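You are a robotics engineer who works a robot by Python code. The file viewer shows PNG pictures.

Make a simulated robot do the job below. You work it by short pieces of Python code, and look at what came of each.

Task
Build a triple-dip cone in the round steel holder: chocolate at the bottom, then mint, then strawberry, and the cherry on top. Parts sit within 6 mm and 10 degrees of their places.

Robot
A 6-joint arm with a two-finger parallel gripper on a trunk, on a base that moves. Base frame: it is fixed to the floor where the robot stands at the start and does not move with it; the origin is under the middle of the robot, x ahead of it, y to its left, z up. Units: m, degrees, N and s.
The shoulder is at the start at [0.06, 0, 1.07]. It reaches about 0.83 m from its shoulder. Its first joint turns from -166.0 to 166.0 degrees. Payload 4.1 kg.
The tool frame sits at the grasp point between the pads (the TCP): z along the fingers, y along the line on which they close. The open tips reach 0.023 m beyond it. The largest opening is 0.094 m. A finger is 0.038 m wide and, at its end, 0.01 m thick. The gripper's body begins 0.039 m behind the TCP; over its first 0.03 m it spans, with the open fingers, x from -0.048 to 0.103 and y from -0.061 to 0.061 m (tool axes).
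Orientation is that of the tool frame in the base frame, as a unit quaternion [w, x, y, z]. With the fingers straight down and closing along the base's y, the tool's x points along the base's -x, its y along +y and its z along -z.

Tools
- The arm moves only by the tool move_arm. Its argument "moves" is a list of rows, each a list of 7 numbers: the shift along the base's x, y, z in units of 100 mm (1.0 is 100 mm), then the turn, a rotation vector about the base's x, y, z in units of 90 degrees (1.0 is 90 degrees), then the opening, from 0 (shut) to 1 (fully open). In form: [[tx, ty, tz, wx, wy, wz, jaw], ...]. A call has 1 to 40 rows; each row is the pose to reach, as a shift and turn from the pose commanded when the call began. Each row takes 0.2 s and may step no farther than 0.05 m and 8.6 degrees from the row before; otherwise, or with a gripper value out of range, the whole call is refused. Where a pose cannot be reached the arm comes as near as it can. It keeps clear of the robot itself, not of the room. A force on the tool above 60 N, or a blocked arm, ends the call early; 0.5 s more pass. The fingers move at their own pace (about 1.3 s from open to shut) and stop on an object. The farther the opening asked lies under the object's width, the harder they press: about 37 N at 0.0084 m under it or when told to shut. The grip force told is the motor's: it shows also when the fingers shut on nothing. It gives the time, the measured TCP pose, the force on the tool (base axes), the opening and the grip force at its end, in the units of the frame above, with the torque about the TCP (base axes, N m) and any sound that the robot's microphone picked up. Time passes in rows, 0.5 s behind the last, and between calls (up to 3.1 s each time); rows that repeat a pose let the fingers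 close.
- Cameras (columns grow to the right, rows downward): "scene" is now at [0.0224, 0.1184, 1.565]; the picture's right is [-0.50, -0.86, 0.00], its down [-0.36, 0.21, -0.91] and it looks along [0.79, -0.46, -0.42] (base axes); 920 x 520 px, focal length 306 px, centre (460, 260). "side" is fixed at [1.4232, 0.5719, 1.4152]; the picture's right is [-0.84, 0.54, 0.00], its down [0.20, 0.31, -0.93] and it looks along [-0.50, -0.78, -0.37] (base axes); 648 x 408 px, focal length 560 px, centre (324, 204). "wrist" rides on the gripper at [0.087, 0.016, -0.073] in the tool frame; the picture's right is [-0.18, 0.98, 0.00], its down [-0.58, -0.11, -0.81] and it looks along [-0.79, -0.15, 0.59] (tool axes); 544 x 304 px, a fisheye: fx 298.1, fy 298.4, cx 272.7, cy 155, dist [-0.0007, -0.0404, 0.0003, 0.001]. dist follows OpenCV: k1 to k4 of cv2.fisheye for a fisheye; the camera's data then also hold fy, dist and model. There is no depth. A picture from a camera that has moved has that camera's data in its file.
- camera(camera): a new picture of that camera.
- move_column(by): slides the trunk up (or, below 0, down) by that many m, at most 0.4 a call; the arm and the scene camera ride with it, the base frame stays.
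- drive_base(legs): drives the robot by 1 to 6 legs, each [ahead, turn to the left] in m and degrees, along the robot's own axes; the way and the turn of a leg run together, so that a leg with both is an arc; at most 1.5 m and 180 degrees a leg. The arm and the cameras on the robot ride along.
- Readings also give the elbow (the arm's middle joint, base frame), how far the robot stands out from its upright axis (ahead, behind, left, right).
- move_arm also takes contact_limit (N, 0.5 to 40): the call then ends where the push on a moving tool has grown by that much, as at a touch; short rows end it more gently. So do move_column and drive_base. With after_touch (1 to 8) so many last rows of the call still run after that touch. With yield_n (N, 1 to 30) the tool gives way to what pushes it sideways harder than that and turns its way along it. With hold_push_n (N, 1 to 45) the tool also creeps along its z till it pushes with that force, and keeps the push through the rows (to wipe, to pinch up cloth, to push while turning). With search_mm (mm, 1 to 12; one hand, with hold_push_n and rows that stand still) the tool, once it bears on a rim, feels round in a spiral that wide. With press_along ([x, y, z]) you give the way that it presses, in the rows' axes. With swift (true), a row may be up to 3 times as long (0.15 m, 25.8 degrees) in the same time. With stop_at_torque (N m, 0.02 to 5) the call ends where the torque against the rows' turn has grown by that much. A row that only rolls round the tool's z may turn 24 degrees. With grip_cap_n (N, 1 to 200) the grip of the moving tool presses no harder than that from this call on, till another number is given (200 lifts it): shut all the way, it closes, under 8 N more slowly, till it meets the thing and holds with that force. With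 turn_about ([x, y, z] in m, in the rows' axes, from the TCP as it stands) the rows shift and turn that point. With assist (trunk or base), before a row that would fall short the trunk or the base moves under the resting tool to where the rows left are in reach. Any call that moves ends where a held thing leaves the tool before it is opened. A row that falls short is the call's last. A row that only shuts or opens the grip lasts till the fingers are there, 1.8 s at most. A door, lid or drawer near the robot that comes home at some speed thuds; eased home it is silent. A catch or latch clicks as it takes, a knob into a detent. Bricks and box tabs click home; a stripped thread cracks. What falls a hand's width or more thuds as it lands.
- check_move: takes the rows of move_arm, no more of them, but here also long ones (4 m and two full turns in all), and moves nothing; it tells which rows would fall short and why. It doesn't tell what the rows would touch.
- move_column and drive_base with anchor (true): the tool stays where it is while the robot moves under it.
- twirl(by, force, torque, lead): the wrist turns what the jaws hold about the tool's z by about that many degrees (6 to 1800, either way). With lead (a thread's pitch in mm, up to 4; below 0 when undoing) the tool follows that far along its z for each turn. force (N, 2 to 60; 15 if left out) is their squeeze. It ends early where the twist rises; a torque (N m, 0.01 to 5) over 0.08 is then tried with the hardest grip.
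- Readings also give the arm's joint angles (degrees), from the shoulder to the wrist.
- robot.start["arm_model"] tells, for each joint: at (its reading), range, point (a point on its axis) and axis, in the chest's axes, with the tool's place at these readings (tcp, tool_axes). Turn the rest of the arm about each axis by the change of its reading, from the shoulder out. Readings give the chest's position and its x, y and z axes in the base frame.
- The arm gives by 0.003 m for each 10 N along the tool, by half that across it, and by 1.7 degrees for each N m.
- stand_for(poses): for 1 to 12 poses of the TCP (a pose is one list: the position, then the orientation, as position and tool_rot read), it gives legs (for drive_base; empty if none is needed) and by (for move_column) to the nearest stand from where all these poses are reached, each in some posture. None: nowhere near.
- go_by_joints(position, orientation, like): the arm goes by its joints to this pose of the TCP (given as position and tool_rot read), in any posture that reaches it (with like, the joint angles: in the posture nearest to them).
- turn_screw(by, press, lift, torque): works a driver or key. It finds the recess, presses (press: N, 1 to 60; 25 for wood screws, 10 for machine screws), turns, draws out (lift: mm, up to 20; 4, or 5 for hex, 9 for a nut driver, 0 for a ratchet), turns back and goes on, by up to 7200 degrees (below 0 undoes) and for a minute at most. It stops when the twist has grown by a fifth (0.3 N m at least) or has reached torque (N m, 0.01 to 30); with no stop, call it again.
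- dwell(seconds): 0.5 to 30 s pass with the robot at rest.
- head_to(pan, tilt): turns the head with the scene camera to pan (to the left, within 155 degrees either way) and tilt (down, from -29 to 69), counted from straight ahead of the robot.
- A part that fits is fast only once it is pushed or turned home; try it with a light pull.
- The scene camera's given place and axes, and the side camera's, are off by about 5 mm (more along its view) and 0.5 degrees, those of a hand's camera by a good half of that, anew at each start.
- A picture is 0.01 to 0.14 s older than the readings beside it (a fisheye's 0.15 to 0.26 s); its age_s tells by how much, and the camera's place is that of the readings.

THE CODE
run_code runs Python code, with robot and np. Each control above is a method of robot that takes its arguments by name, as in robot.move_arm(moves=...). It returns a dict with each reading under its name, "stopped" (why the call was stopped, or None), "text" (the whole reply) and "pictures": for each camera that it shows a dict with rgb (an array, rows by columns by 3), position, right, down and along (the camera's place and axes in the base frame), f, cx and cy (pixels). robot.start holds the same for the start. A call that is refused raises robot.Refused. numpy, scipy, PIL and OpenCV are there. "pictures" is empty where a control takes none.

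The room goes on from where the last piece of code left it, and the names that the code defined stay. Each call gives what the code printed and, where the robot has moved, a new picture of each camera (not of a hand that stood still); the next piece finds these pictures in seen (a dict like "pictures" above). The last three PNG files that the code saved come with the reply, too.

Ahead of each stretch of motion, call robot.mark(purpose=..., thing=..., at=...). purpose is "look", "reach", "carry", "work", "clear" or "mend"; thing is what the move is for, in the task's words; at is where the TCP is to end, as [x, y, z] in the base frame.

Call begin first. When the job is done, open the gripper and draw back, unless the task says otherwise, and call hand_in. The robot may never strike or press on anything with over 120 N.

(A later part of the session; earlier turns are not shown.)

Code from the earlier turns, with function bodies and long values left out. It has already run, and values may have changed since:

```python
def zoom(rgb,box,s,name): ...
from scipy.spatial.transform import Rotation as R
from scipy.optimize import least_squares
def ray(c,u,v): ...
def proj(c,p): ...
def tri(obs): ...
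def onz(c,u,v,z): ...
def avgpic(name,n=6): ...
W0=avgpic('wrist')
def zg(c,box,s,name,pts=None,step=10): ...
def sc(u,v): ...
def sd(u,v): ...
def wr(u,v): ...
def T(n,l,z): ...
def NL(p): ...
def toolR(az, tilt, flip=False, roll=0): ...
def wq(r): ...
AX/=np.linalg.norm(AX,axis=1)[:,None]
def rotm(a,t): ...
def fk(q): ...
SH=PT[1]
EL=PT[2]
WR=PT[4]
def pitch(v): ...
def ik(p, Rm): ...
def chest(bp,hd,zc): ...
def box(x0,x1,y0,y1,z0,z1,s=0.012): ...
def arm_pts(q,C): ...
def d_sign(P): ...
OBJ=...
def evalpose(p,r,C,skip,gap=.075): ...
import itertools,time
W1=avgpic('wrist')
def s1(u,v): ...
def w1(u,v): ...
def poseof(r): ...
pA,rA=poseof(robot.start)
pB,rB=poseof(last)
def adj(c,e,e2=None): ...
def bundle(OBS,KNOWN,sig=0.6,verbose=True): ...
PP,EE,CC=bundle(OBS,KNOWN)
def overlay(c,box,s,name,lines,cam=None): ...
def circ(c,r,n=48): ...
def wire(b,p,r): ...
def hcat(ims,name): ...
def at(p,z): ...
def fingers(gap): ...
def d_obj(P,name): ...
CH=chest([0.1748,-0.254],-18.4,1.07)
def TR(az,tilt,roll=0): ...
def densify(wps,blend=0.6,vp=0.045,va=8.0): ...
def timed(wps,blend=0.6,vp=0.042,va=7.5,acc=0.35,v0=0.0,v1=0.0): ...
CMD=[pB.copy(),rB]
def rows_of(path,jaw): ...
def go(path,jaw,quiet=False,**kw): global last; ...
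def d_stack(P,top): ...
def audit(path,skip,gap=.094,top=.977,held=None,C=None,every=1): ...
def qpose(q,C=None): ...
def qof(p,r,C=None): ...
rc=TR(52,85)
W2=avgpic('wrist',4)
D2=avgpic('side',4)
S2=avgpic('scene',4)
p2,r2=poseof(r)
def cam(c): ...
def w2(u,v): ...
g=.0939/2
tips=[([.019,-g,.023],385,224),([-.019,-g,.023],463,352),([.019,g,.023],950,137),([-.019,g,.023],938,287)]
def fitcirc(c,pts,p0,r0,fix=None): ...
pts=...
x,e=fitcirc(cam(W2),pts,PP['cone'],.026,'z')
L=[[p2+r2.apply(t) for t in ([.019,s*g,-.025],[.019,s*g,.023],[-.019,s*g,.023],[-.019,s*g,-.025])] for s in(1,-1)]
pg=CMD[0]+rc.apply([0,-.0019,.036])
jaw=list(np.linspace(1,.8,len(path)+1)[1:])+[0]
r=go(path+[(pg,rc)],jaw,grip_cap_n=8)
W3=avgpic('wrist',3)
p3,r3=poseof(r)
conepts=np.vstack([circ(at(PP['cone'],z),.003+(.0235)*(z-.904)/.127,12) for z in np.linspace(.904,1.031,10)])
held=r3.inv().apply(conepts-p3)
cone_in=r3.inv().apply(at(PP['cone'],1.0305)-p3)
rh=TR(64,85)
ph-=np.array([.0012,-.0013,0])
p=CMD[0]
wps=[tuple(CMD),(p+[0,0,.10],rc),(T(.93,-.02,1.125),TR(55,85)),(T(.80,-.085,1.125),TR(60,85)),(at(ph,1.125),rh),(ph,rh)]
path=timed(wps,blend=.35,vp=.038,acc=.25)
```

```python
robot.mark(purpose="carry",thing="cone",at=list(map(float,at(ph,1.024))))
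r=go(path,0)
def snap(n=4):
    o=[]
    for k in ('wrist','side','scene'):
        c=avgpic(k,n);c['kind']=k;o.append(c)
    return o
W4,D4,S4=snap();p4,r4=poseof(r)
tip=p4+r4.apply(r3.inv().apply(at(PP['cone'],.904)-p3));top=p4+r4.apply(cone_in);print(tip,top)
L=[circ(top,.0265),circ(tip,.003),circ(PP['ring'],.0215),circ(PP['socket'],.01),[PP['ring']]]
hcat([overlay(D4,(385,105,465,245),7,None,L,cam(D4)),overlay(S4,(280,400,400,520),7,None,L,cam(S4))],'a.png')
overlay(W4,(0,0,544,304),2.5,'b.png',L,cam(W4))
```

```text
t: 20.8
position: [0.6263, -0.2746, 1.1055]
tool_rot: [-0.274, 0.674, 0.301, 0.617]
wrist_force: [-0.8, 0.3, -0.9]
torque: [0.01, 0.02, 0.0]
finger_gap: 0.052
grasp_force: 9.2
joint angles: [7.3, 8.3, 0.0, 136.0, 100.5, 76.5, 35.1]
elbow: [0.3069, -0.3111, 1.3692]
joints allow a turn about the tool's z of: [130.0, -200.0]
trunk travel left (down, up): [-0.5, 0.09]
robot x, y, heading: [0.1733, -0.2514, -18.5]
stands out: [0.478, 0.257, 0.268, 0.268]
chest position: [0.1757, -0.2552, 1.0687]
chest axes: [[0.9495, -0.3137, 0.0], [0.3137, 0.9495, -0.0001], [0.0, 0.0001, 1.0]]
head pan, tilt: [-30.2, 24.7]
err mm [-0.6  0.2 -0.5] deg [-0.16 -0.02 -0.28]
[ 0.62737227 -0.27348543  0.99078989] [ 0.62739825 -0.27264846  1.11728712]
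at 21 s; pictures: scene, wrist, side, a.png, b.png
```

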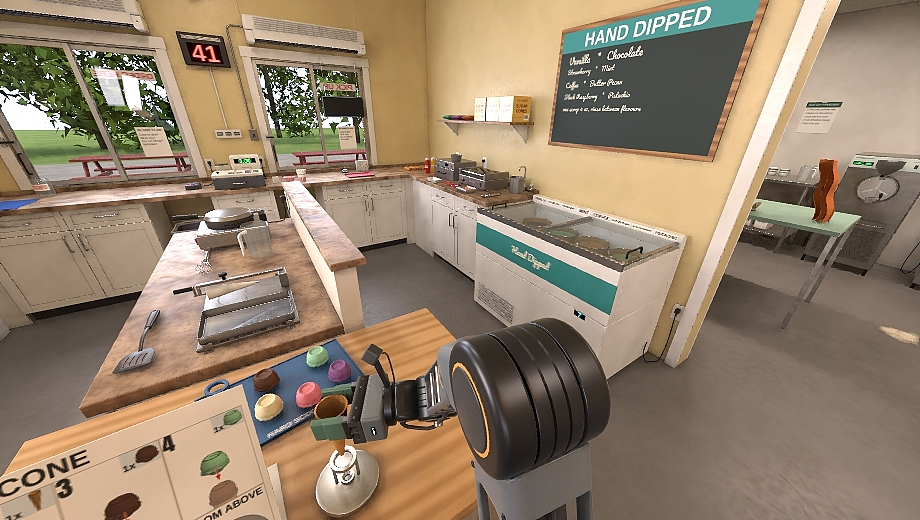

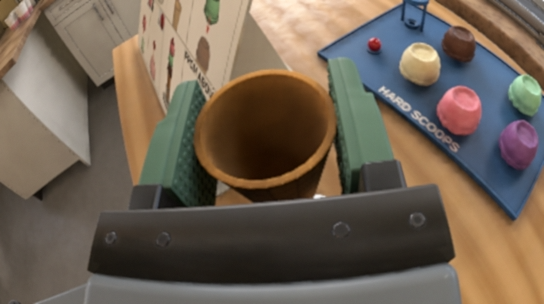

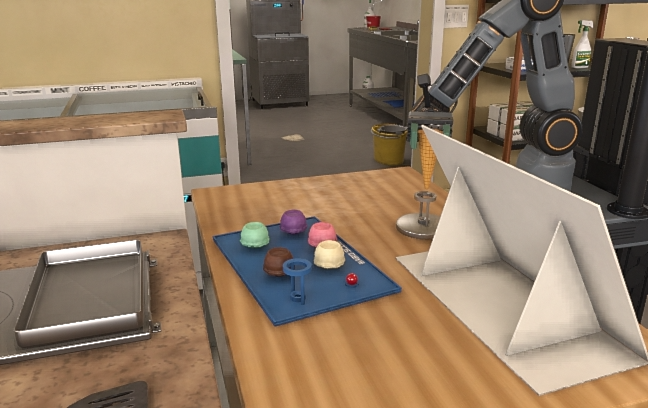

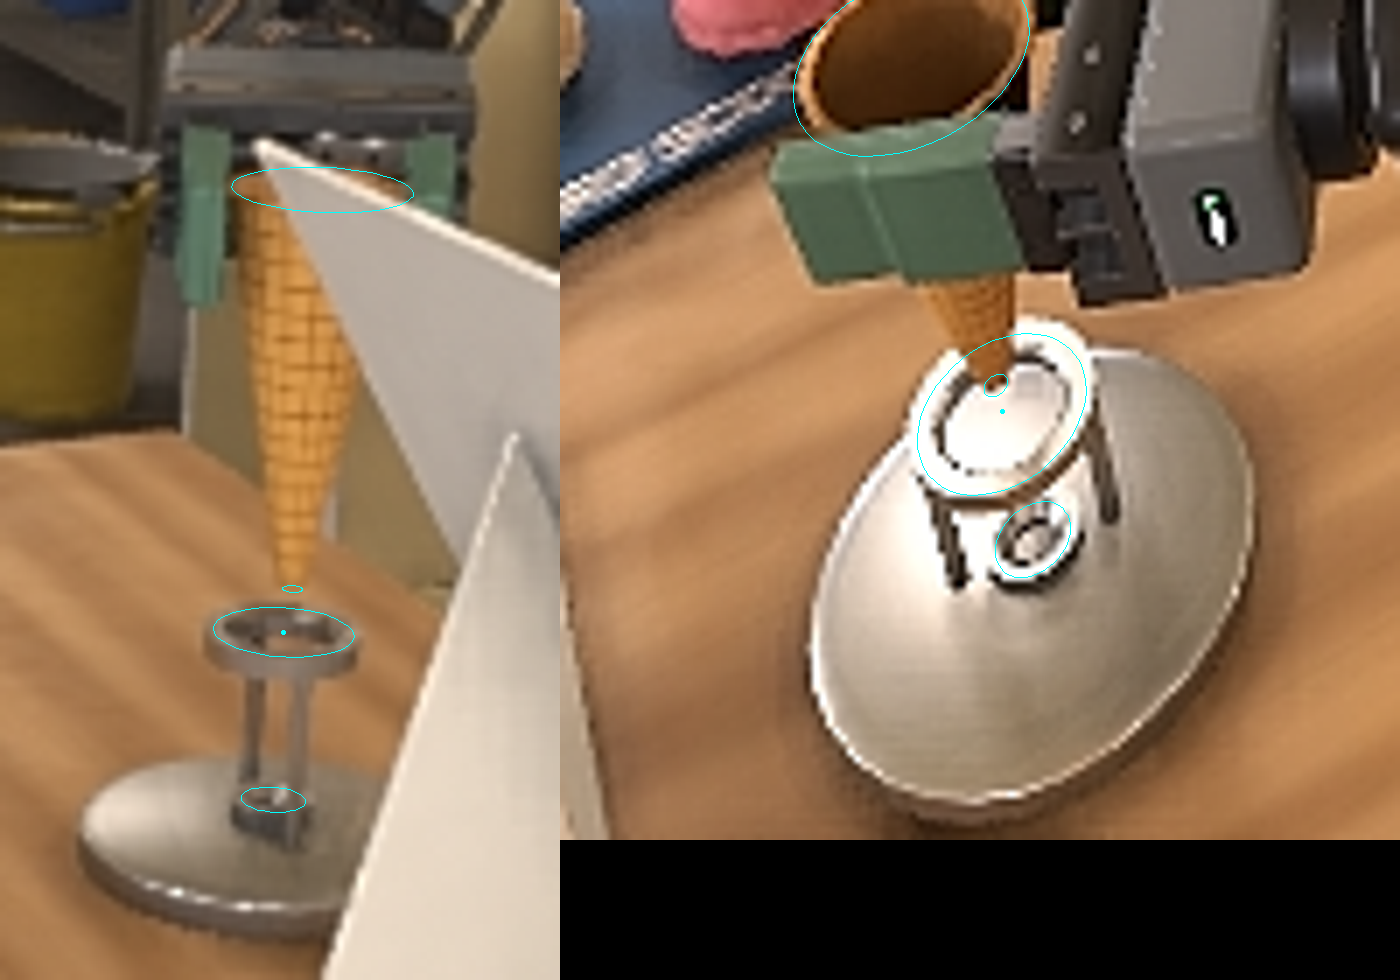

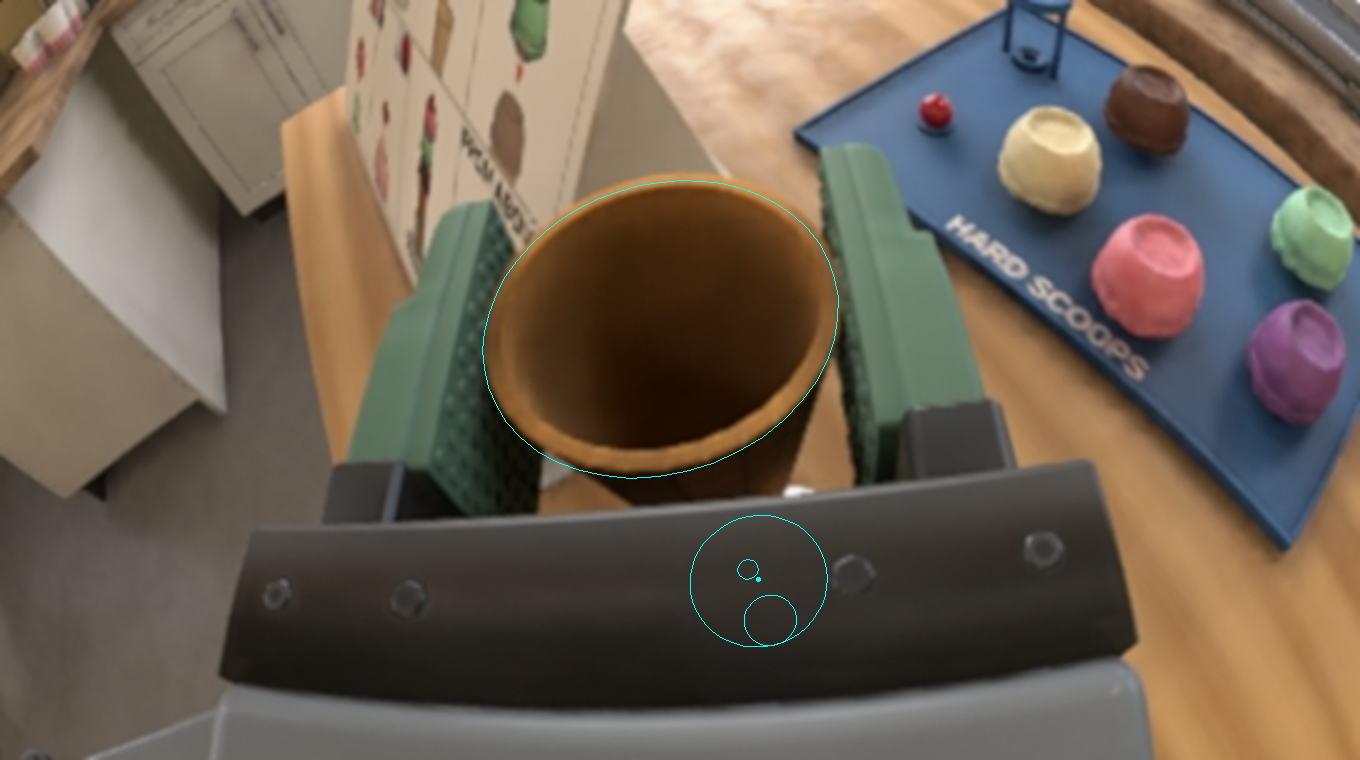

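```python
def avgpic(name,n=4):
    ims=[]
    for i in range(n):
        r=robot.camera(camera=name); c=r['pictures'][name]; ims.append(c['rgb'].astype(float))
    c=dict(c); c['rgb']=np.mean(ims,0).round().astype(np.uint8); c['kind']=name
    if 'position' in r: c['tcp']=poseof(r)
    return c
Wt=avgpic('wrist',1);print(Wt.get('tcp',[None])[0],p4)
for c,(pp,rr) in ((W0,(pA,rA)),(W1,(pB,rB)),(W2,(p2,r2)),(W3,(p3,r3)),(W4,(p4,r4))):
    print(rr.inv().apply(c['position']-pp).round(4),rr.inv().apply(c['along']).round(4),rr.inv().apply(c['right']).round(4))
pm=at(CMD[0]+[.002,-.001,0],1.043)
r=go(timed([tuple(CMD),(at(pm,1.09),rh),(pm,rh)],blend=.3,vp=.025,acc=.35),0,quiet=True)
print(r['position'],r['wrist_force'],r['stopped'])
path=[(at(pm,z),rh) for z in np.arange(1.039,1.0205,-.003)]
r=go(path,0,contact_limit=2.5)
W5,D5,S5=snap();p5,r5=poseof(r)
tip=p5+r5.apply(r3.inv().apply(at(PP['cone'],.904)-p3));top=p5+r5.apply(cone_in);print(tip,top)
L=[circ(top,.0265),circ(tip,.003),circ(PP['ring'],.0235),circ(PP['socket'],.01)]
hcat([overlay(D5,(385,135,465,245),8,None,L,cam(D5)),overlay(S5,(290,410,390,520),8,None,L,cam(S5))],'a.png')
```

```text
None [ 0.6263 -0.2746  1.1055]
[ 0.0873  0.018  -0.074 ] [-0.7921 -0.1495  0.5918] [-0.184   0.9829  0.0019]
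[ 0.0878  0.0157 -0.0739] [-0.7914 -0.1482  0.5931] [-0.185   0.9827 -0.0012]
[ 0.0859  0.0155 -0.073 ] [-0.7921 -0.15    0.5917] [-0.1848  0.9828  0.0019]
[ 0.0863  0.015  -0.0726] [-0.7927 -0.1495  0.5911] [-0.1842  0.9828  0.0016]
[ 0.0879  0.0167 -0.0725] [-0.791  -0.1497  0.5932] [-0.1842  0.9829  0.0025]
[0.6269, -0.2772, 1.0425] [0.5, 0.4, -0.2] None
t: 24.1
position: [0.6285, -0.2759, 1.0268]
tool_rot: [-0.275, 0.673, 0.301, 0.617]
wrist_force: [-0.4, -0.4, 0.1]
torque: [0.01, 0.0, 0.0]
finger_gap: 0.052
grasp_force: 9.0
joint angles: [7.4, 22.8, 0.0, 136.1, 103.4, 79.5, 20.5]
elbow: [0.3726, -0.3429, 1.3452]
joints allow a turn about the tool's z of: [150.0, -190.0]
trunk travel left (down, up): [-0.5, 0.09]
robot x, y, heading: [0.1733, -0.2514, -18.5]
stands out: [0.481, 0.257, 0.268, 0.268]
chest position: [0.1757, -0.2553, 1.0687]
chest axes: [[0.9495, -0.3137, -0.0001], [0.3137, 0.9495, 0.0], [0.0001, 0.0, 1.0]]
head pan, tilt: [-30.2, 24.7]
stopped in row 7: the force on the tool changed by as much as was asked; the commanded pose now lies on the row's line, as far along as the tool got
err mm [-0.4 -0.1  5.8] deg [-0.05 -0.05 -0.17]
[ 0.6296425  -0.27456596  0.91209291] [ 0.62958724 -0.2739688   1.03859149]
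at 24 s; pictures: scene, wrist, side, a.png
```

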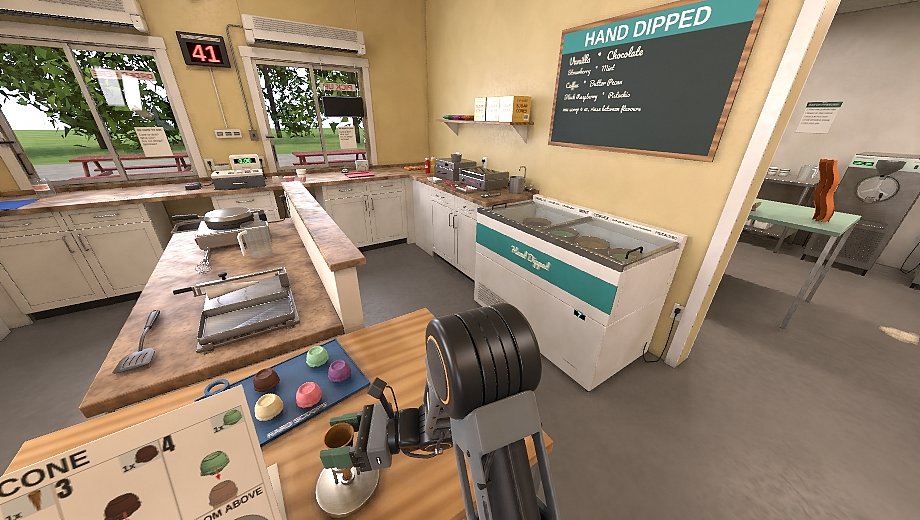

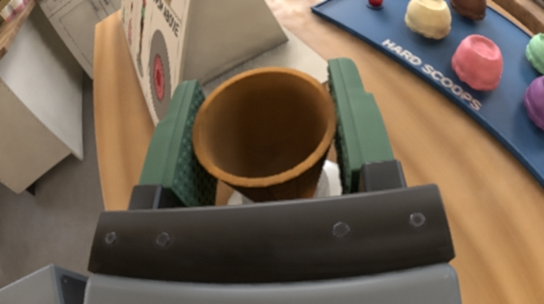

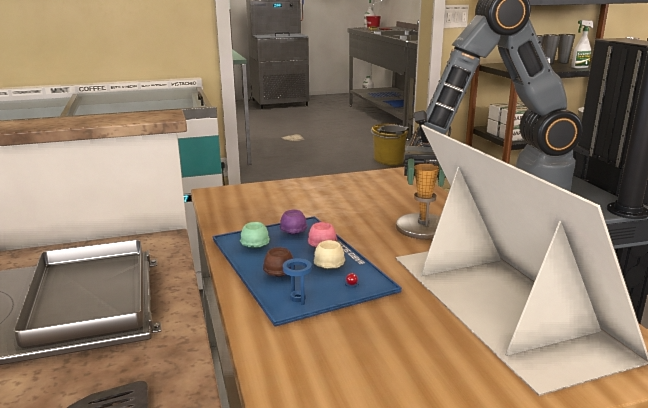

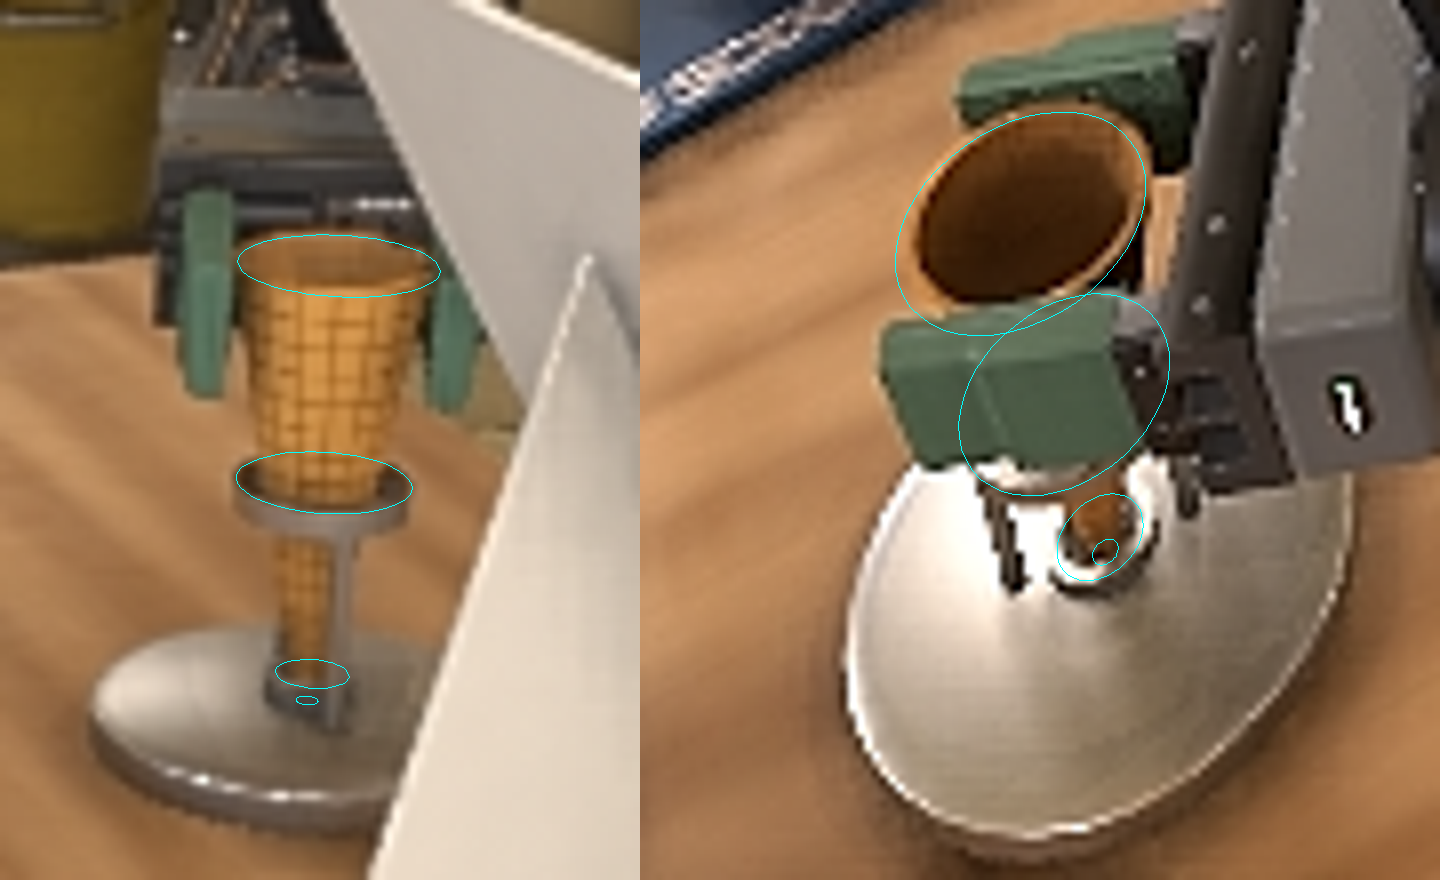

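```python
robot.mark(purpose="clear",thing="cone",at=list(map(float,CMD[0])))
r=go([tuple(CMD)],0.87)
W6,D6,S6=snap();p6,r6=poseof(r)
CAMT=dict(position=np.array([.087,.016,-.073]),along=np.array([-.792,-.1494,.592]),right=np.array([-.1844,.9828,.0013]))
CAMT['down']=np.cross(CAMT['along'],CAMT['right'])
def wcam(c,p,r):
    o=dict(c);o['position']=p+r.apply(CAMT['position'])
    for k in('right','down','along'):o[k]=r.apply(CAMT[k])
    return o
def toolfrom(c):
    M=R.from_matrix(np.stack([c['right'],c['down'],c['along']],1));M0=R.from_matrix(np.stack([CAMT['right'],CAMT['down'],CAMT['along']],1))
    r=M*M0.inv();return c['position']-r.apply(CAMT['position']),r
print(toolfrom(W6)[0],p6,toolfrom(W5)[0],p5)
overlay(W6,(150,30,400,230),5,'a.png',[circ(top+[0,0,.001],.0265)],cam(W6))
OBJ.pop('cone');OBJ['stand']=at(PP['cone'],.969)
def d_obj(P,name):
    o=OBJ[name]
    if name=='cherry': return np.linalg.norm(P-o,axis=1)-.011
    r=np.hypot(*(P-o)[:,:2].T);dz=P[:,2]-o[2]
    if name=='stand': return np.where(dz>0,np.hypot(np.maximum(r-.024,0),dz),r-.024)
    return np.minimum(np.maximum(np.hypot(r,np.maximum(dz+.022,0))-.0285,dz),np.hypot(np.maximum(r-.031,0),np.maximum(dz+.029,0)))
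def grasp_pose(k,az,tilt,z=.941,back=.003):
    r=TR(az,tilt);h=T(np.cos(np.radians(az)),np.sin(np.radians(az)),0)
    return at(PP[k],z)-h*back,r
best=[]
for az in range(20,46,2):
    for tilt in range(40,53,1):
        p,rr=grasp_pose('choc',az,tilt);e=evalpose(p,rr,CH,['choc'],gap=.08)
        if e and e[1]<.6475: best.append((round(min(e[2]-.015,e[3]),4),az,tilt,round(e[1],3),round(e[2],3),round(e[3],3),e[0].round().tolist()))
best.sort(key=lambda x:-x[0])
for b in best[:10]: print('   ',[float(x) for x in b[:6]],b[6])
```

```text
t: 25.1
position: [0.6285, -0.2758, 1.0268]
tool_rot: [-0.275, 0.673, 0.301, 0.617]
wrist_force: [0.4, -0.4, -0.9]
mean force: [0.0, -0.24, -0.03]
torque: [-0.02, 0.0, 0.04]
finger_gap: 0.0821
grasp_force: 0.0
joint angles: [7.4, 22.8, 0.0, 136.1, 103.4, 79.5, 20.5]
elbow: [0.3707, -0.3375, 1.3422]
joints allow a turn about the tool's z of: [150.0, -190.0]
trunk travel left (down, up): [-0.5, 0.09]
robot x, y, heading: [0.1733, -0.2514, -18.5]
stands out: [0.495, 0.257, 0.268, 0.268]
chest position: [0.1757, -0.2553, 1.0687]
chest axes: [[0.9495, -0.3137, 0.0], [0.3137, 0.9495, -0.0001], [0.0, 0.0001, 1.0]]
head pan, tilt: [-30.2, 24.7]
err mm [0.  0.1 0. ] deg [0. 0. 0.]
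[ 0.62922302 -0.27573671  1.0266819 ] [ 0.6285 -0.2758  1.0268] [ 0.62922727 -0.27582845  1.02678858] [ 0.6285 -0.2759  1.0268]
    [0.0095, 32.0, 45.0, 0.647, 0.063, 0.01] [-17.0, 75.0, 29.0, 23.0, 34.0, 148.0]
    [0.0092, 32.0, 46.0, 0.644, 0.064, 0.009] [-17.0, 74.0, 31.0, 25.0, 32.0, 146.0]
    [0.0084, 32.0, 47.0, 0.642, 0.064, 0.008] [-17.0, 73.0, 33.0, 27.0, 30.0, 144.0]
    [0.0081, 30.0, 44.0, 0.647, 0.06, 0.008] [-17.0, 76.0, 28.0, 19.0, 35.0, 153.0]
    [0.0078, 34.0, 46.0, 0.646, 0.067, 0.008] [-16.0, 75.0, 30.0, 27.0, 34.0, 143.0]
    [0.0077, 30.0, 45.0, 0.645, 0.06, 0.008] [-17.0, 75.0, 30.0, 21.0, 33.0, 151.0]
    [0.0074, 32.0, 48.0, 0.641, 0.064, 0.007] [-17.0, 73.0, 35.0, 29.0, 29.0, 142.0]
    [0.0072, 30.0, 46.0, 0.643, 0.06, 0.007] [-17.0, 74.0, 33.0, 22.0, 31.0, 150.0]
    [0.007, 34.0, 47.0, 0.644, 0.067, 0.007] [-16.0, 74.0, 32.0, 29.0, 32.0, 141.0]
    [0.0067, 30.0, 47.0, 0.641, 0.061, 0.007] [-17.0, 73.0, 35.0, 24.0, 29.0, 148.0]
at 25 s; pictures: scene, wrist, side, a.png
```

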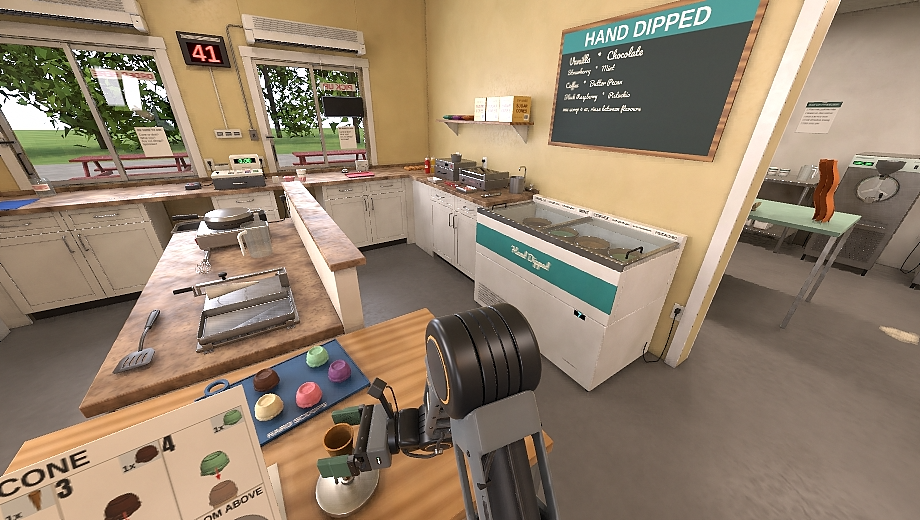

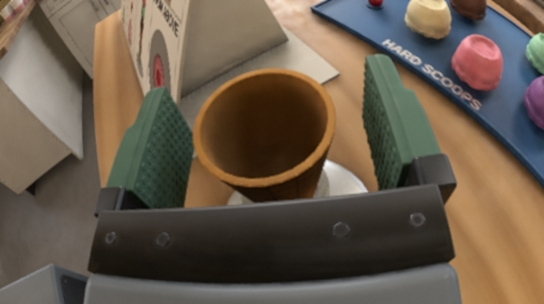

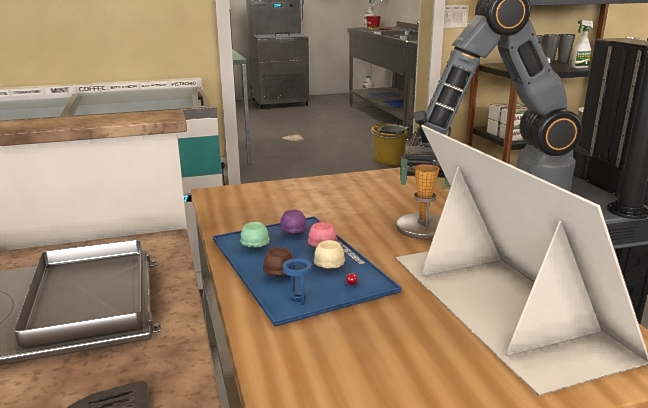

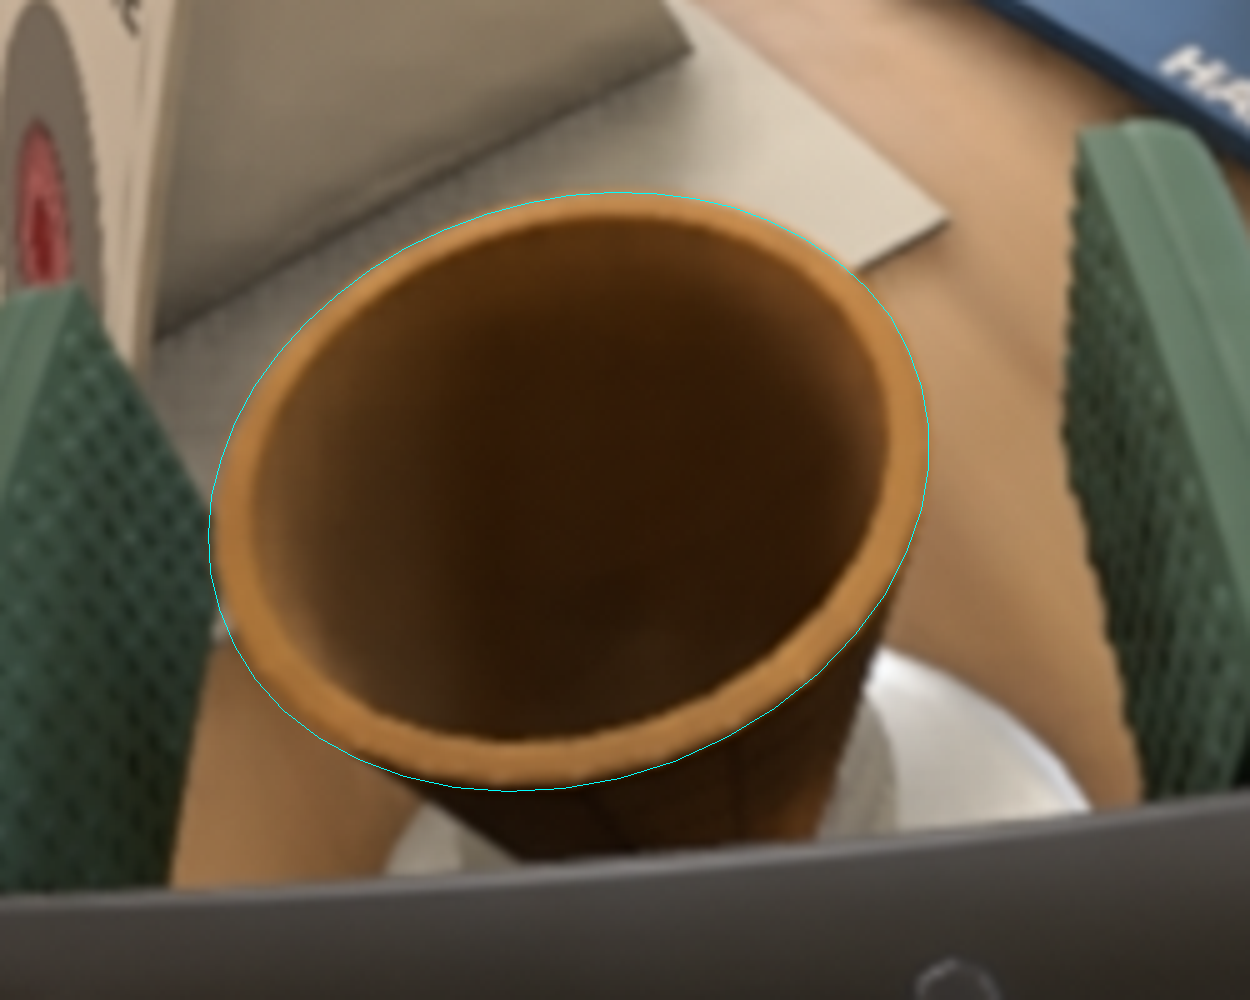

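```python
CONE=np.array([.6296,-.2740,1.0396]);HOLD=CONE.copy()
def d_stack(P,top):
    r=np.hypot(*(P-HOLD)[:,:2].T);dz=P[:,2]-top
    if top<1.045: return np.where(dz>0,np.hypot(np.maximum(r-.027,0),dz),r-.027)
    return np.where(dz>-.022,np.maximum(np.hypot(r,dz+.022)-.03,dz),r-.031)
def evalp(p,r,C,skip,gap,top):
    e=evalpose(p,r,C,skip,gap)
    if e is None: return None
    pts,rad=arm_pts(e[0],C);return e+((d_stack(pts,top)-rad).min(),)
def search(k,skip,top,gap,z,zcs,azs,tilts,bases,n=6,rolls=(0,)):
    best=[]
    for bi,(bp,hd) in enumerate(bases):
      for zc in zcs:
        C=chest(bp,hd,zc)
        for az in azs:
            for tilt in tilts:
              for ro in rolls:
                p,rr=grasp_pose(k,az,tilt,z,back=.003 if k!='cherry' else 0);rr=rr*R.from_euler('z',ro,degrees=True);e=evalp(p,rr,C,skip,gap,top)
                if e and e[1]<.6475: best.append((round(min(e[2]-.015,e[3],e[4]-.015),4),bi,zc,az,tilt,ro,round(e[1],3),round(e[2],3),round(e[3],3),round(e[4],3),e[0].round().tolist()))
    best.sort(key=lambda x:-x[0]);print(k,'score base zc az tilt roll D sign obj stack')
    for b in best[:n]: print('   ',[float(x) for x in b[:10]],b[10])
B0=[([0.1748,-0.254],-18.4)]
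search('choc',['choc'],1.04,.08,.941,(1.07,),range(28,38,2),range(44,49),B0,3)
search('mint',['choc','mint'],1.08,.08,.941,(1.07,1.11),range(-20,50,4),range(38,56,2),B0,10)
search('straw',['choc','mint','straw'],1.12,.08,.941,(1.07,1.11,1.155),range(20,120,10),range(0,46,10),B0)
search('cherry',['choc','mint','straw','cherry'],1.16,.036,.937,(1.07,1.11,1.155),range(30,120,5),range(20,60,5),B0)
```

```text
choc score base zc az tilt roll D sign obj stack
    [0.0095, 0.0, 1.07, 32.0, 45.0, 0.0, 0.647, 0.063, 0.01, 0.03] [-17.0, 75.0, 29.0, 23.0, 34.0, 148.0]
    [0.0092, 0.0, 1.07, 32.0, 46.0, 0.0, 0.644, 0.064, 0.009, 0.035] [-17.0, 74.0, 31.0, 25.0, 32.0, 146.0]
    [0.0084, 0.0, 1.07, 32.0, 47.0, 0.0, 0.642, 0.064, 0.008, 0.04] [-17.0, 73.0, 33.0, 27.0, 30.0, 144.0]
mint score base zc az tilt roll D sign obj stack
    [0.0116, 0.0, 1.11, -4.0, 42.0, 0.0, 0.646, 0.1, 0.012, 0.028] [-12.0, 78.0, 30.0, -17.0, 32.0, -156.0]
    [0.0108, 0.0, 1.11, -8.0, 44.0, 0.0, 0.644, 0.093, 0.012, 0.026] [-13.0, 77.0, 32.0, -25.0, 31.0, -145.0]
    [0.0107, 0.0, 1.11, -4.0, 44.0, 0.0, 0.642, 0.099, 0.011, 0.031] [-12.0, 76.0, 34.0, -20.0, 28.0, -152.0]
    [0.0101, 0.0, 1.11, -8.0, 46.0, 0.0, 0.64, 0.092, 0.01, 0.028] [-13.0, 76.0, 36.0, -29.0, 27.0, -140.0]
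    [0.0097, 0.0, 1.11, -4.0, 46.0, 0.0, 0.638, 0.098, 0.01, 0.033] [-12.0, 75.0, 38.0, -24.0, 24.0, -148.0]
    [0.0087, 0.0, 1.11, -4.0, 48.0, 0.0, 0.634, 0.097, 0.009, 0.034] [-12.0, 74.0, 41.0, -29.0, 21.0, -143.0]
    [0.0086, 0.0, 1.07, -4.0, 48.0, 0.0, 0.632, 0.098, 0.009, 0.024] [-12.0, 69.0, 42.0, -26.0, 24.0, -147.0]
    [0.0086, 0.0, 1.11, 0.0, 42.0, 0.0, 0.644, 0.106, 0.009, 0.033] [-11.0, 77.0, 32.0, -12.0, 30.0, -164.0]
    [0.0085, 0.0, 1.11, -8.0, 48.0, 0.0, 0.637, 0.091, 0.008, 0.029] [-13.0, 75.0, 39.0, -35.0, 24.0, -135.0]
    [0.0078, 0.0, 1.07, -4.0, 50.0, 0.0, 0.628, 0.098, 0.008, 0.024] [-12.0, 68.0, 45.0, -31.0, 21.0, -142.0]
straw score base zc az tilt roll D sign obj stack
    [0.0282, 0.0, 1.155, 90.0, 10.0, 0.0, 0.636, 0.097, 0.03, 0.043] [-12.0, 73.0, 39.0, 11.0, 66.0, 95.0]
    [0.0272, 0.0, 1.155, 80.0, 10.0, 0.0, 0.63, 0.096, 0.027, 0.048] [-12.0, 71.0, 43.0, 11.0, 63.0, 105.0]
    [0.0252, 0.0, 1.11, 80.0, 20.0, 0.0, 0.62, 0.117, 0.025, 0.045] [-10.0, 64.0, 50.0, 22.0, 62.0, 97.0]
    [0.0252, 0.0, 1.155, 80.0, 20.0, 0.0, 0.621, 0.118, 0.025, 0.056] [-10.0, 69.0, 49.0, 23.0, 58.0, 96.0]
    [0.0216, 0.0, 1.155, 100.0, 10.0, 0.0, 0.642, 0.097, 0.029, 0.037] [-12.0, 76.0, 34.0, 11.0, 70.0, 86.0]
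    [0.0201, 0.0, 1.11, 80.0, 10.0, 0.0, 0.629, 0.095, 0.027, 0.035] [-12.0, 67.0, 44.0, 10.0, 66.0, 106.0]
cherry score base zc az tilt roll D sign obj stack
    [-0.0126, 0.0, 1.155, 55.0, 40.0, 0.0, 0.599, 0.002, -0.001, 0.002] [-23.0, 67.0, 60.0, 50.0, 28.0, 106.0]
    [-0.0145, 0.0, 1.155, 50.0, 45.0, 0.0, 0.586, 0.001, -0.005, 0.0] [-24.0, 65.0, 65.0, 68.0, 22.0, 92.0]
    [-0.0147, 0.0, 1.155, 60.0, 35.0, 0.0, 0.613, 0.0, 0.003, 0.004] [-23.0, 69.0, 53.0, 39.0, 36.0, 113.0]
    [-0.0159, 0.0, 1.155, 65.0, 35.0, 0.0, 0.619, 0.006, 0.003, -0.001] [-23.0, 71.0, 50.0, 39.0, 40.0, 109.0]
    [-0.0162, 0.0, 1.155, 60.0, 40.0, 0.0, 0.605, 0.008, -0.001, -0.001] [-23.0, 68.0, 57.0, 50.0, 32.0, 102.0]
    [-0.0169, 0.0, 1.155, 65.0, 30.0, 0.0, 0.628, -0.002, 0.007, 0.002] [-24.0, 73.0, 45.0, 30.0, 44.0, 118.0]
at 25 s; pictures: none, as the robot has not moved
```

```python
def link_frames(q,C):
    cp,cR=C;p,Rm,fr=fk(q)
    out=[]
    for i in (2,3):
        Rw=cR@fr[i][0];w=cp+cR@(fr[i][0]@WR+fr[i][1])
        x=Rw@AX[3];y=Rw@AX[4];y=y-x*(x@y);y/=np.linalg.norm(y)
        out.append((w,R.from_matrix(np.stack([x,y,np.cross(x,y)],1))))
    return out
ims=[]
for Dp,(pp,rr),bx in ((D2,(p2,r2),(300,65,510,215)),(D4,(p4,r4),(395,0,580,125))):
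    q=qof(pp,rr);(w,F),(w2_,F2)=link_frames(q,CH);print(F.as_matrix().round(2))
    L=wire((-.22,-.06,-.03,.03,-.03,.03),w,F)+wire((-.33,-.22,-.035,.035,-.035,.035),w,F)+[[w]]
    overlay(Dp,bx,6,'a.png' if Dp is D2 else 'b.png',L,cam(Dp))
q=qof(p2,r2);(w,F),_=link_frames(q,CH)
overlay(S2,(190,320,480,520),5,'c.png',wire((-.22,-.06,-.03,.03,-.03,.03),w,F)+wire((-.33,-.22,-.035,.035,-.035,.035),w,F)+[[w]],cam(S2))
bases=[(T(.238,l,0)[:2],-15.7) for l in (-.4,-.3,-.2,-.1,0,.1,.2)]
for b in bases:
    print(NL(np.r_[b[0],0]).round(2));search('cherry',['choc','mint','straw','cherry'],1.152,.036,.935,(1.0,1.155),range(-30,151,10),range(0,70,10),[b],2)
```

```text
[[ 0.88  0.03  0.47]
 [-0.02  1.   -0.01]
 [-0.47 -0.    0.88]]
[[ 0.53  0.43  0.73]
 [-0.25  0.9  -0.35]
 [-0.81 -0.    0.58]]
[ 0.24 -0.4   0.  ]
cherry score base zc az tilt roll D sign obj stack
[ 0.24 -0.3   0.  ]
cherry score base zc az tilt roll D sign obj stack
    [-0.0333, 0.0, 1.155, 30.0, 50.0, 0.0, 0.613, -0.015, 0.006, -0.018] [-34.0, 72.0, 53.0, -32.0, 5.0, -145.0]
    [-0.0413, 0.0, 1.155, 40.0, 40.0, 0.0, 0.632, -0.002, -0.0, -0.026] [-32.0, 76.0, 42.0, 13.0, 23.0, 161.0]
[ 0.24 -0.2   0.  ]
cherry score base zc az tilt roll D sign obj stack
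    [-0.0108, 0.0, 1.155, 60.0, 40.0, 0.0, 0.605, 0.008, -0.003, 0.004] [-20.0, 68.0, 57.0, 51.0, 32.0, 101.0]
    [-0.0129, 0.0, 1.155, 70.0, 30.0, 0.0, 0.632, 0.003, 0.004, 0.002] [-21.0, 74.0, 42.0, 31.0, 48.0, 113.0]
[ 0.24 -0.1   0.  ]
cherry score base zc az tilt roll D sign obj stack
    [-0.0066, 0.0, 1.155, 70.0, 50.0, 0.0, 0.588, 0.014, -0.007, 0.011] [-8.0, 67.0, 65.0, 70.0, 46.0, 67.0]
    [-0.0093, 0.0, 1.155, 80.0, 40.0, 0.0, 0.612, 0.006, -0.009, 0.02] [-9.0, 70.0, 53.0, 49.0, 53.0, 79.0]
[0.24 0.   0.  ]
cherry score base zc az tilt roll D sign obj stack
    [-0.0125, 0.0, 1.155, 70.0, 60.0, 0.0, 0.583, 0.007, -0.013, 0.012] [4.0, 69.0, 66.0, 77.0, 59.0, 53.0]
    [-0.0156, 0.0, 1.155, 80.0, 60.0, 0.0, 0.609, 0.011, -0.016, 0.007] [5.0, 74.0, 55.0, 69.0, 68.0, 57.0]
[0.24 0.1  0.  ]
cherry score base zc az tilt roll D sign obj stack
    [-0.0274, 0.0, 1.155, 30.0, 10.0, 0.0, 0.594, -0.012, 0.017, 0.138] [1.0, 62.0, 62.0, 7.0, 48.0, 145.0]
    [-0.0275, 0.0, 1.155, -30.0, 10.0, 0.0, 0.595, -0.012, 0.014, 0.159] [-2.0, 62.0, 62.0, -7.0, 48.0, -144.0]
[0.24 0.2  0.  ]
cherry score base zc az tilt roll D sign obj stack
    [-0.0293, 0.0, 1.155, -30.0, 10.0, 0.0, 0.6, -0.014, 0.014, 0.18] [8.0, 64.0, 59.0, -5.0, 48.0, -155.0]
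    [-0.0301, 0.0, 1.155, -20.0, 10.0, 0.0, 0.598, -0.015, 0.015, 0.176] [8.0, 63.0, 60.0, -3.0, 47.0, -167.0]
at 25 s; pictures: a.png, b.png, c.png
```

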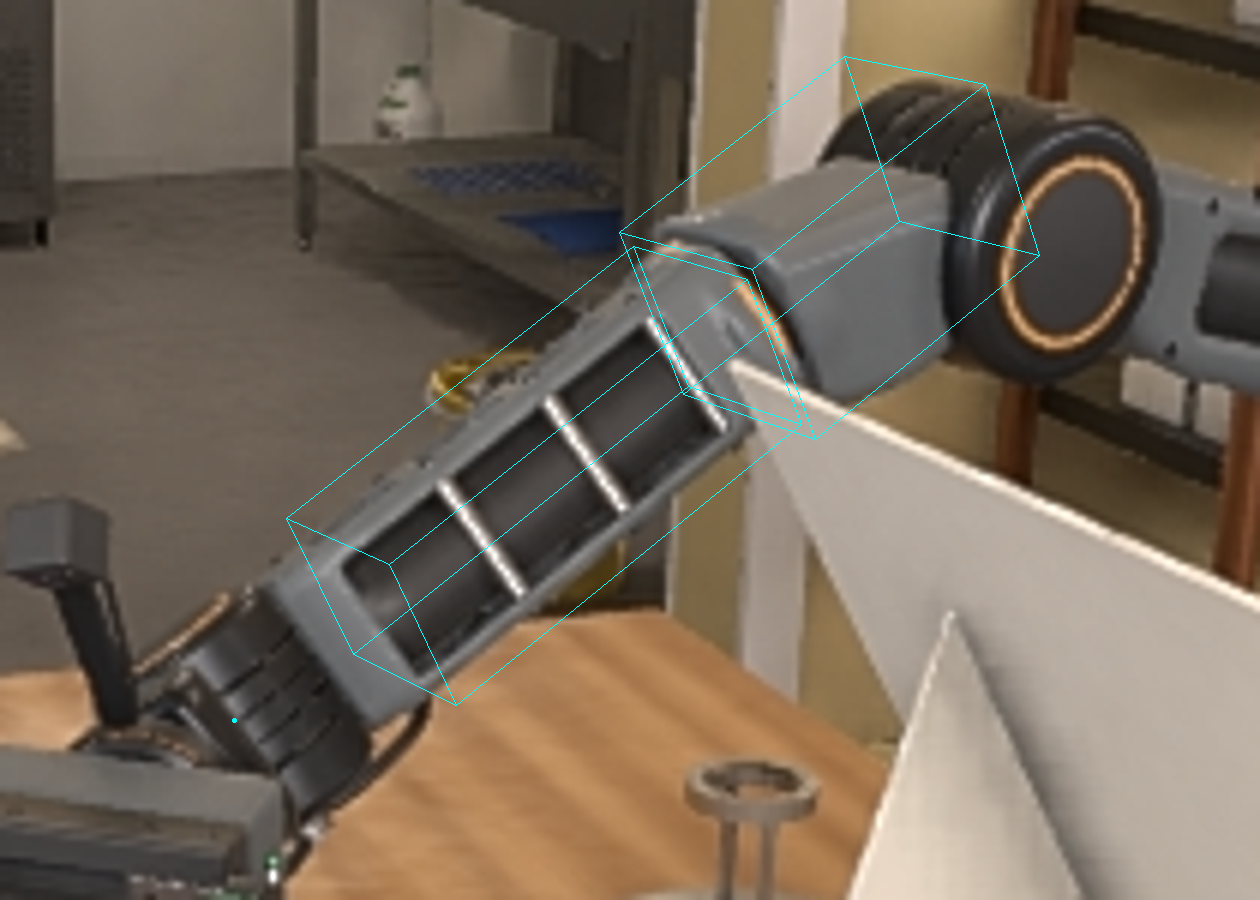

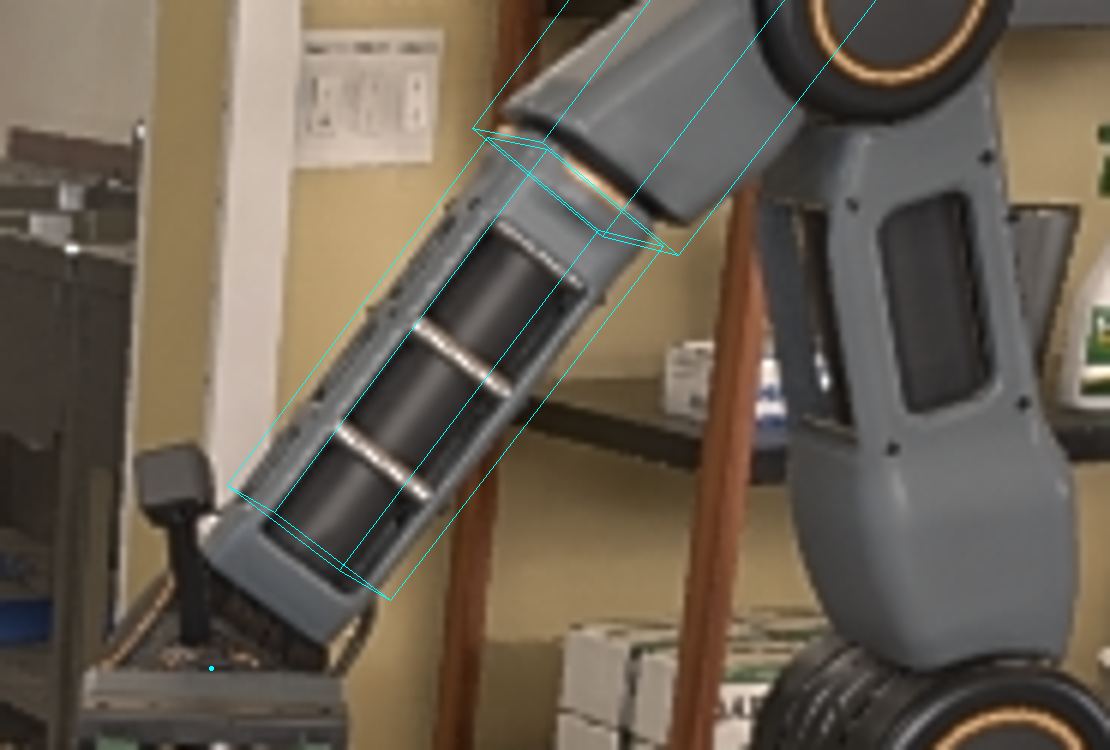

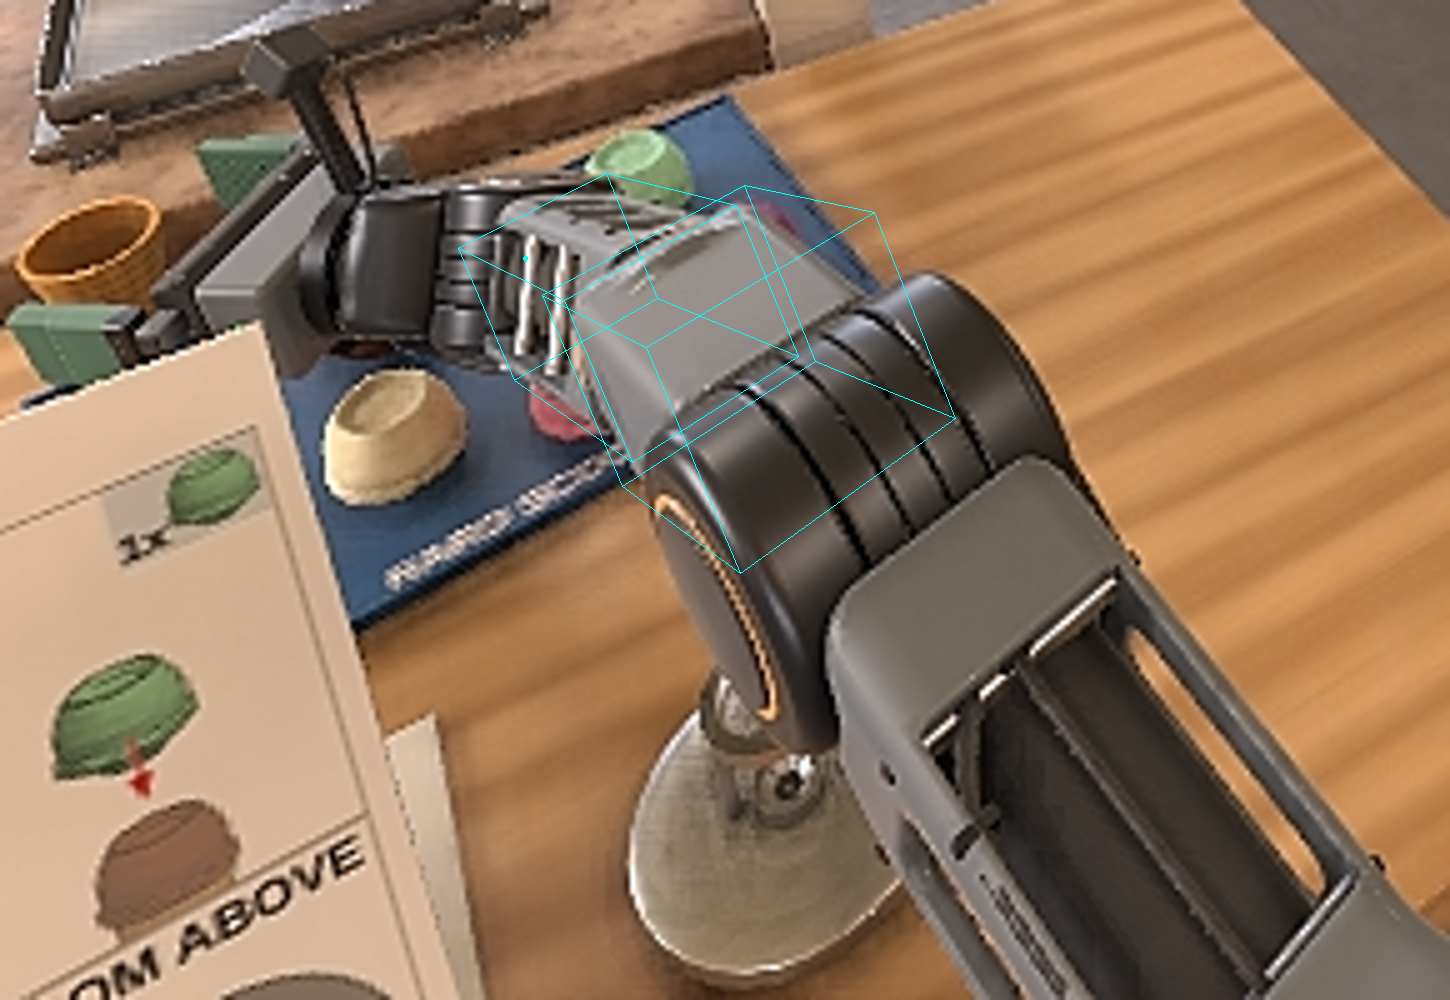

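```python
from scipy.optimize import differential_evolution,minimize
FA=box(-.228,-.035,-.029,.029,-.023,.023,.012); FP=box(-.31,-.232,-.032,.032,-.036,.032,.012)
th=np.linspace(0,2*np.pi,25)[:-1]
def drum(r,h): return np.array([[r*np.cos(t),y,r*np.sin(t)] for t in th for y in np.linspace(-h,h,7)])
DE_=drum(.052,.046);DW=drum(.031,.031)
def arm_pts(q,C):
    cp,cR=C;p,Rm,fr=fk(q)
    (w,F),(_,F2)=link_frames(q,C);el=cp+cR@(fr[1][0]@EL+fr[1][1]);sh=cp+cR@(fr[0][0]@SH+fr[0][1])
    F=F.as_matrix();F2=F2.as_matrix();s=np.linspace(0,.8,10)[:,None]
    pts=np.vstack([FA@F2.T+w,DW@F2.T+w,FP@F.T+w,DE_@F.T+el]);rad=np.full(len(pts),.004)
    return np.vstack([pts,sh+(el-sh)*s]),np.r_[rad,np.full(10,.058)]
def cherry_eval(x,top,skip,free_base):
    az,tilt,ro,zc=x[:4]
    C=chest(T(.238,x[4],0),-15.7,zc) if free_base else chest([0.1748,-0.254],-18.4,zc)
    rr=TR(az,tilt,ro);corner=np.array([-.018,0,.022])
    # cherry centre sits on the pad a little inside its lowest corner
    c_in=corner+np.array([.0045,0,-.0045]) if tilt>12 else np.array([-.018*tilt/15,0,.016])
    p=PP['cherry']-rr.apply(c_in)
    e=evalp(p,rr,C,skip,.036,top)
    if e is None: return None
    zf=(fingers(.036)@rr.as_matrix().T+p)[:,2].min()
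    return e+(zf,p)
def opt(top,skip,free_base):
    def f(x):
        e=cherry_eval(x,top,skip,free_base)
        if e is None: return 1
        return -min(e[2],e[4]-.003,e[3]*3+.003,(e[5]-.904)*10,(.649-e[1])*10)
    b=[(40,110),(15,60),(-25,25),(.9,1.158)]+([(-.3,.05)] if free_base else [])
    s=differential_evolution(f,b,seed=0,maxiter=25,popsize=8,tol=1e-3,polish=False);e=cherry_eval(s.x,top,skip,free_base)
    print('top',top,'x',s.x.round(3),'D %.3f sign %.3f obj %.3f stack %.3f zf %.3f'%e[1:6],e[0].round());return s.x
t0=time.time()
opt(1.152,['choc','mint','straw','cherry'],True)
opt(1.152,['choc','mint','straw','cherry'],False)
opt(1.114,['choc','mint','cherry'],False)
opt(1.077,['choc','cherry'],False)
opt(1.04,['cherry'],False)
print(time.time()-t0)
```

```text
top 1.152 x [62.94  41.198 -7.004  1.151 -0.186] D 0.599 sign 0.012 obj 0.003 stack 0.014 zf 0.906 [-18.  67.  60.  55.  35.  87.]
top 1.152 x [56.994 43.105 -9.524  1.156] D 0.594 sign 0.010 obj 0.003 stack 0.013 zf 0.905 [-23.  66.  62.  60.  28.  85.]
top 1.114 x [70.707 34.689  4.838  1.099] D 0.625 sign 0.015 obj 0.004 stack 0.018 zf 0.907 [-22.  67.  47.  36.  49. 114.]
top 1.077 x [63.506 38.072 -4.73   0.993] D 0.613 sign 0.017 obj 0.005 stack 0.020 zf 0.907 [-23.  54.  53.  35.  48. 114.]
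top 1.04 x [67.494 34.143  1.54   0.938] D 0.638 sign 0.020 obj 0.006 stack 0.023 zf 0.908 [-23.  57.  37.  28.  63. 126.]
37.09111452102661
at 25 s; pictures: none, as the robot has not moved
```

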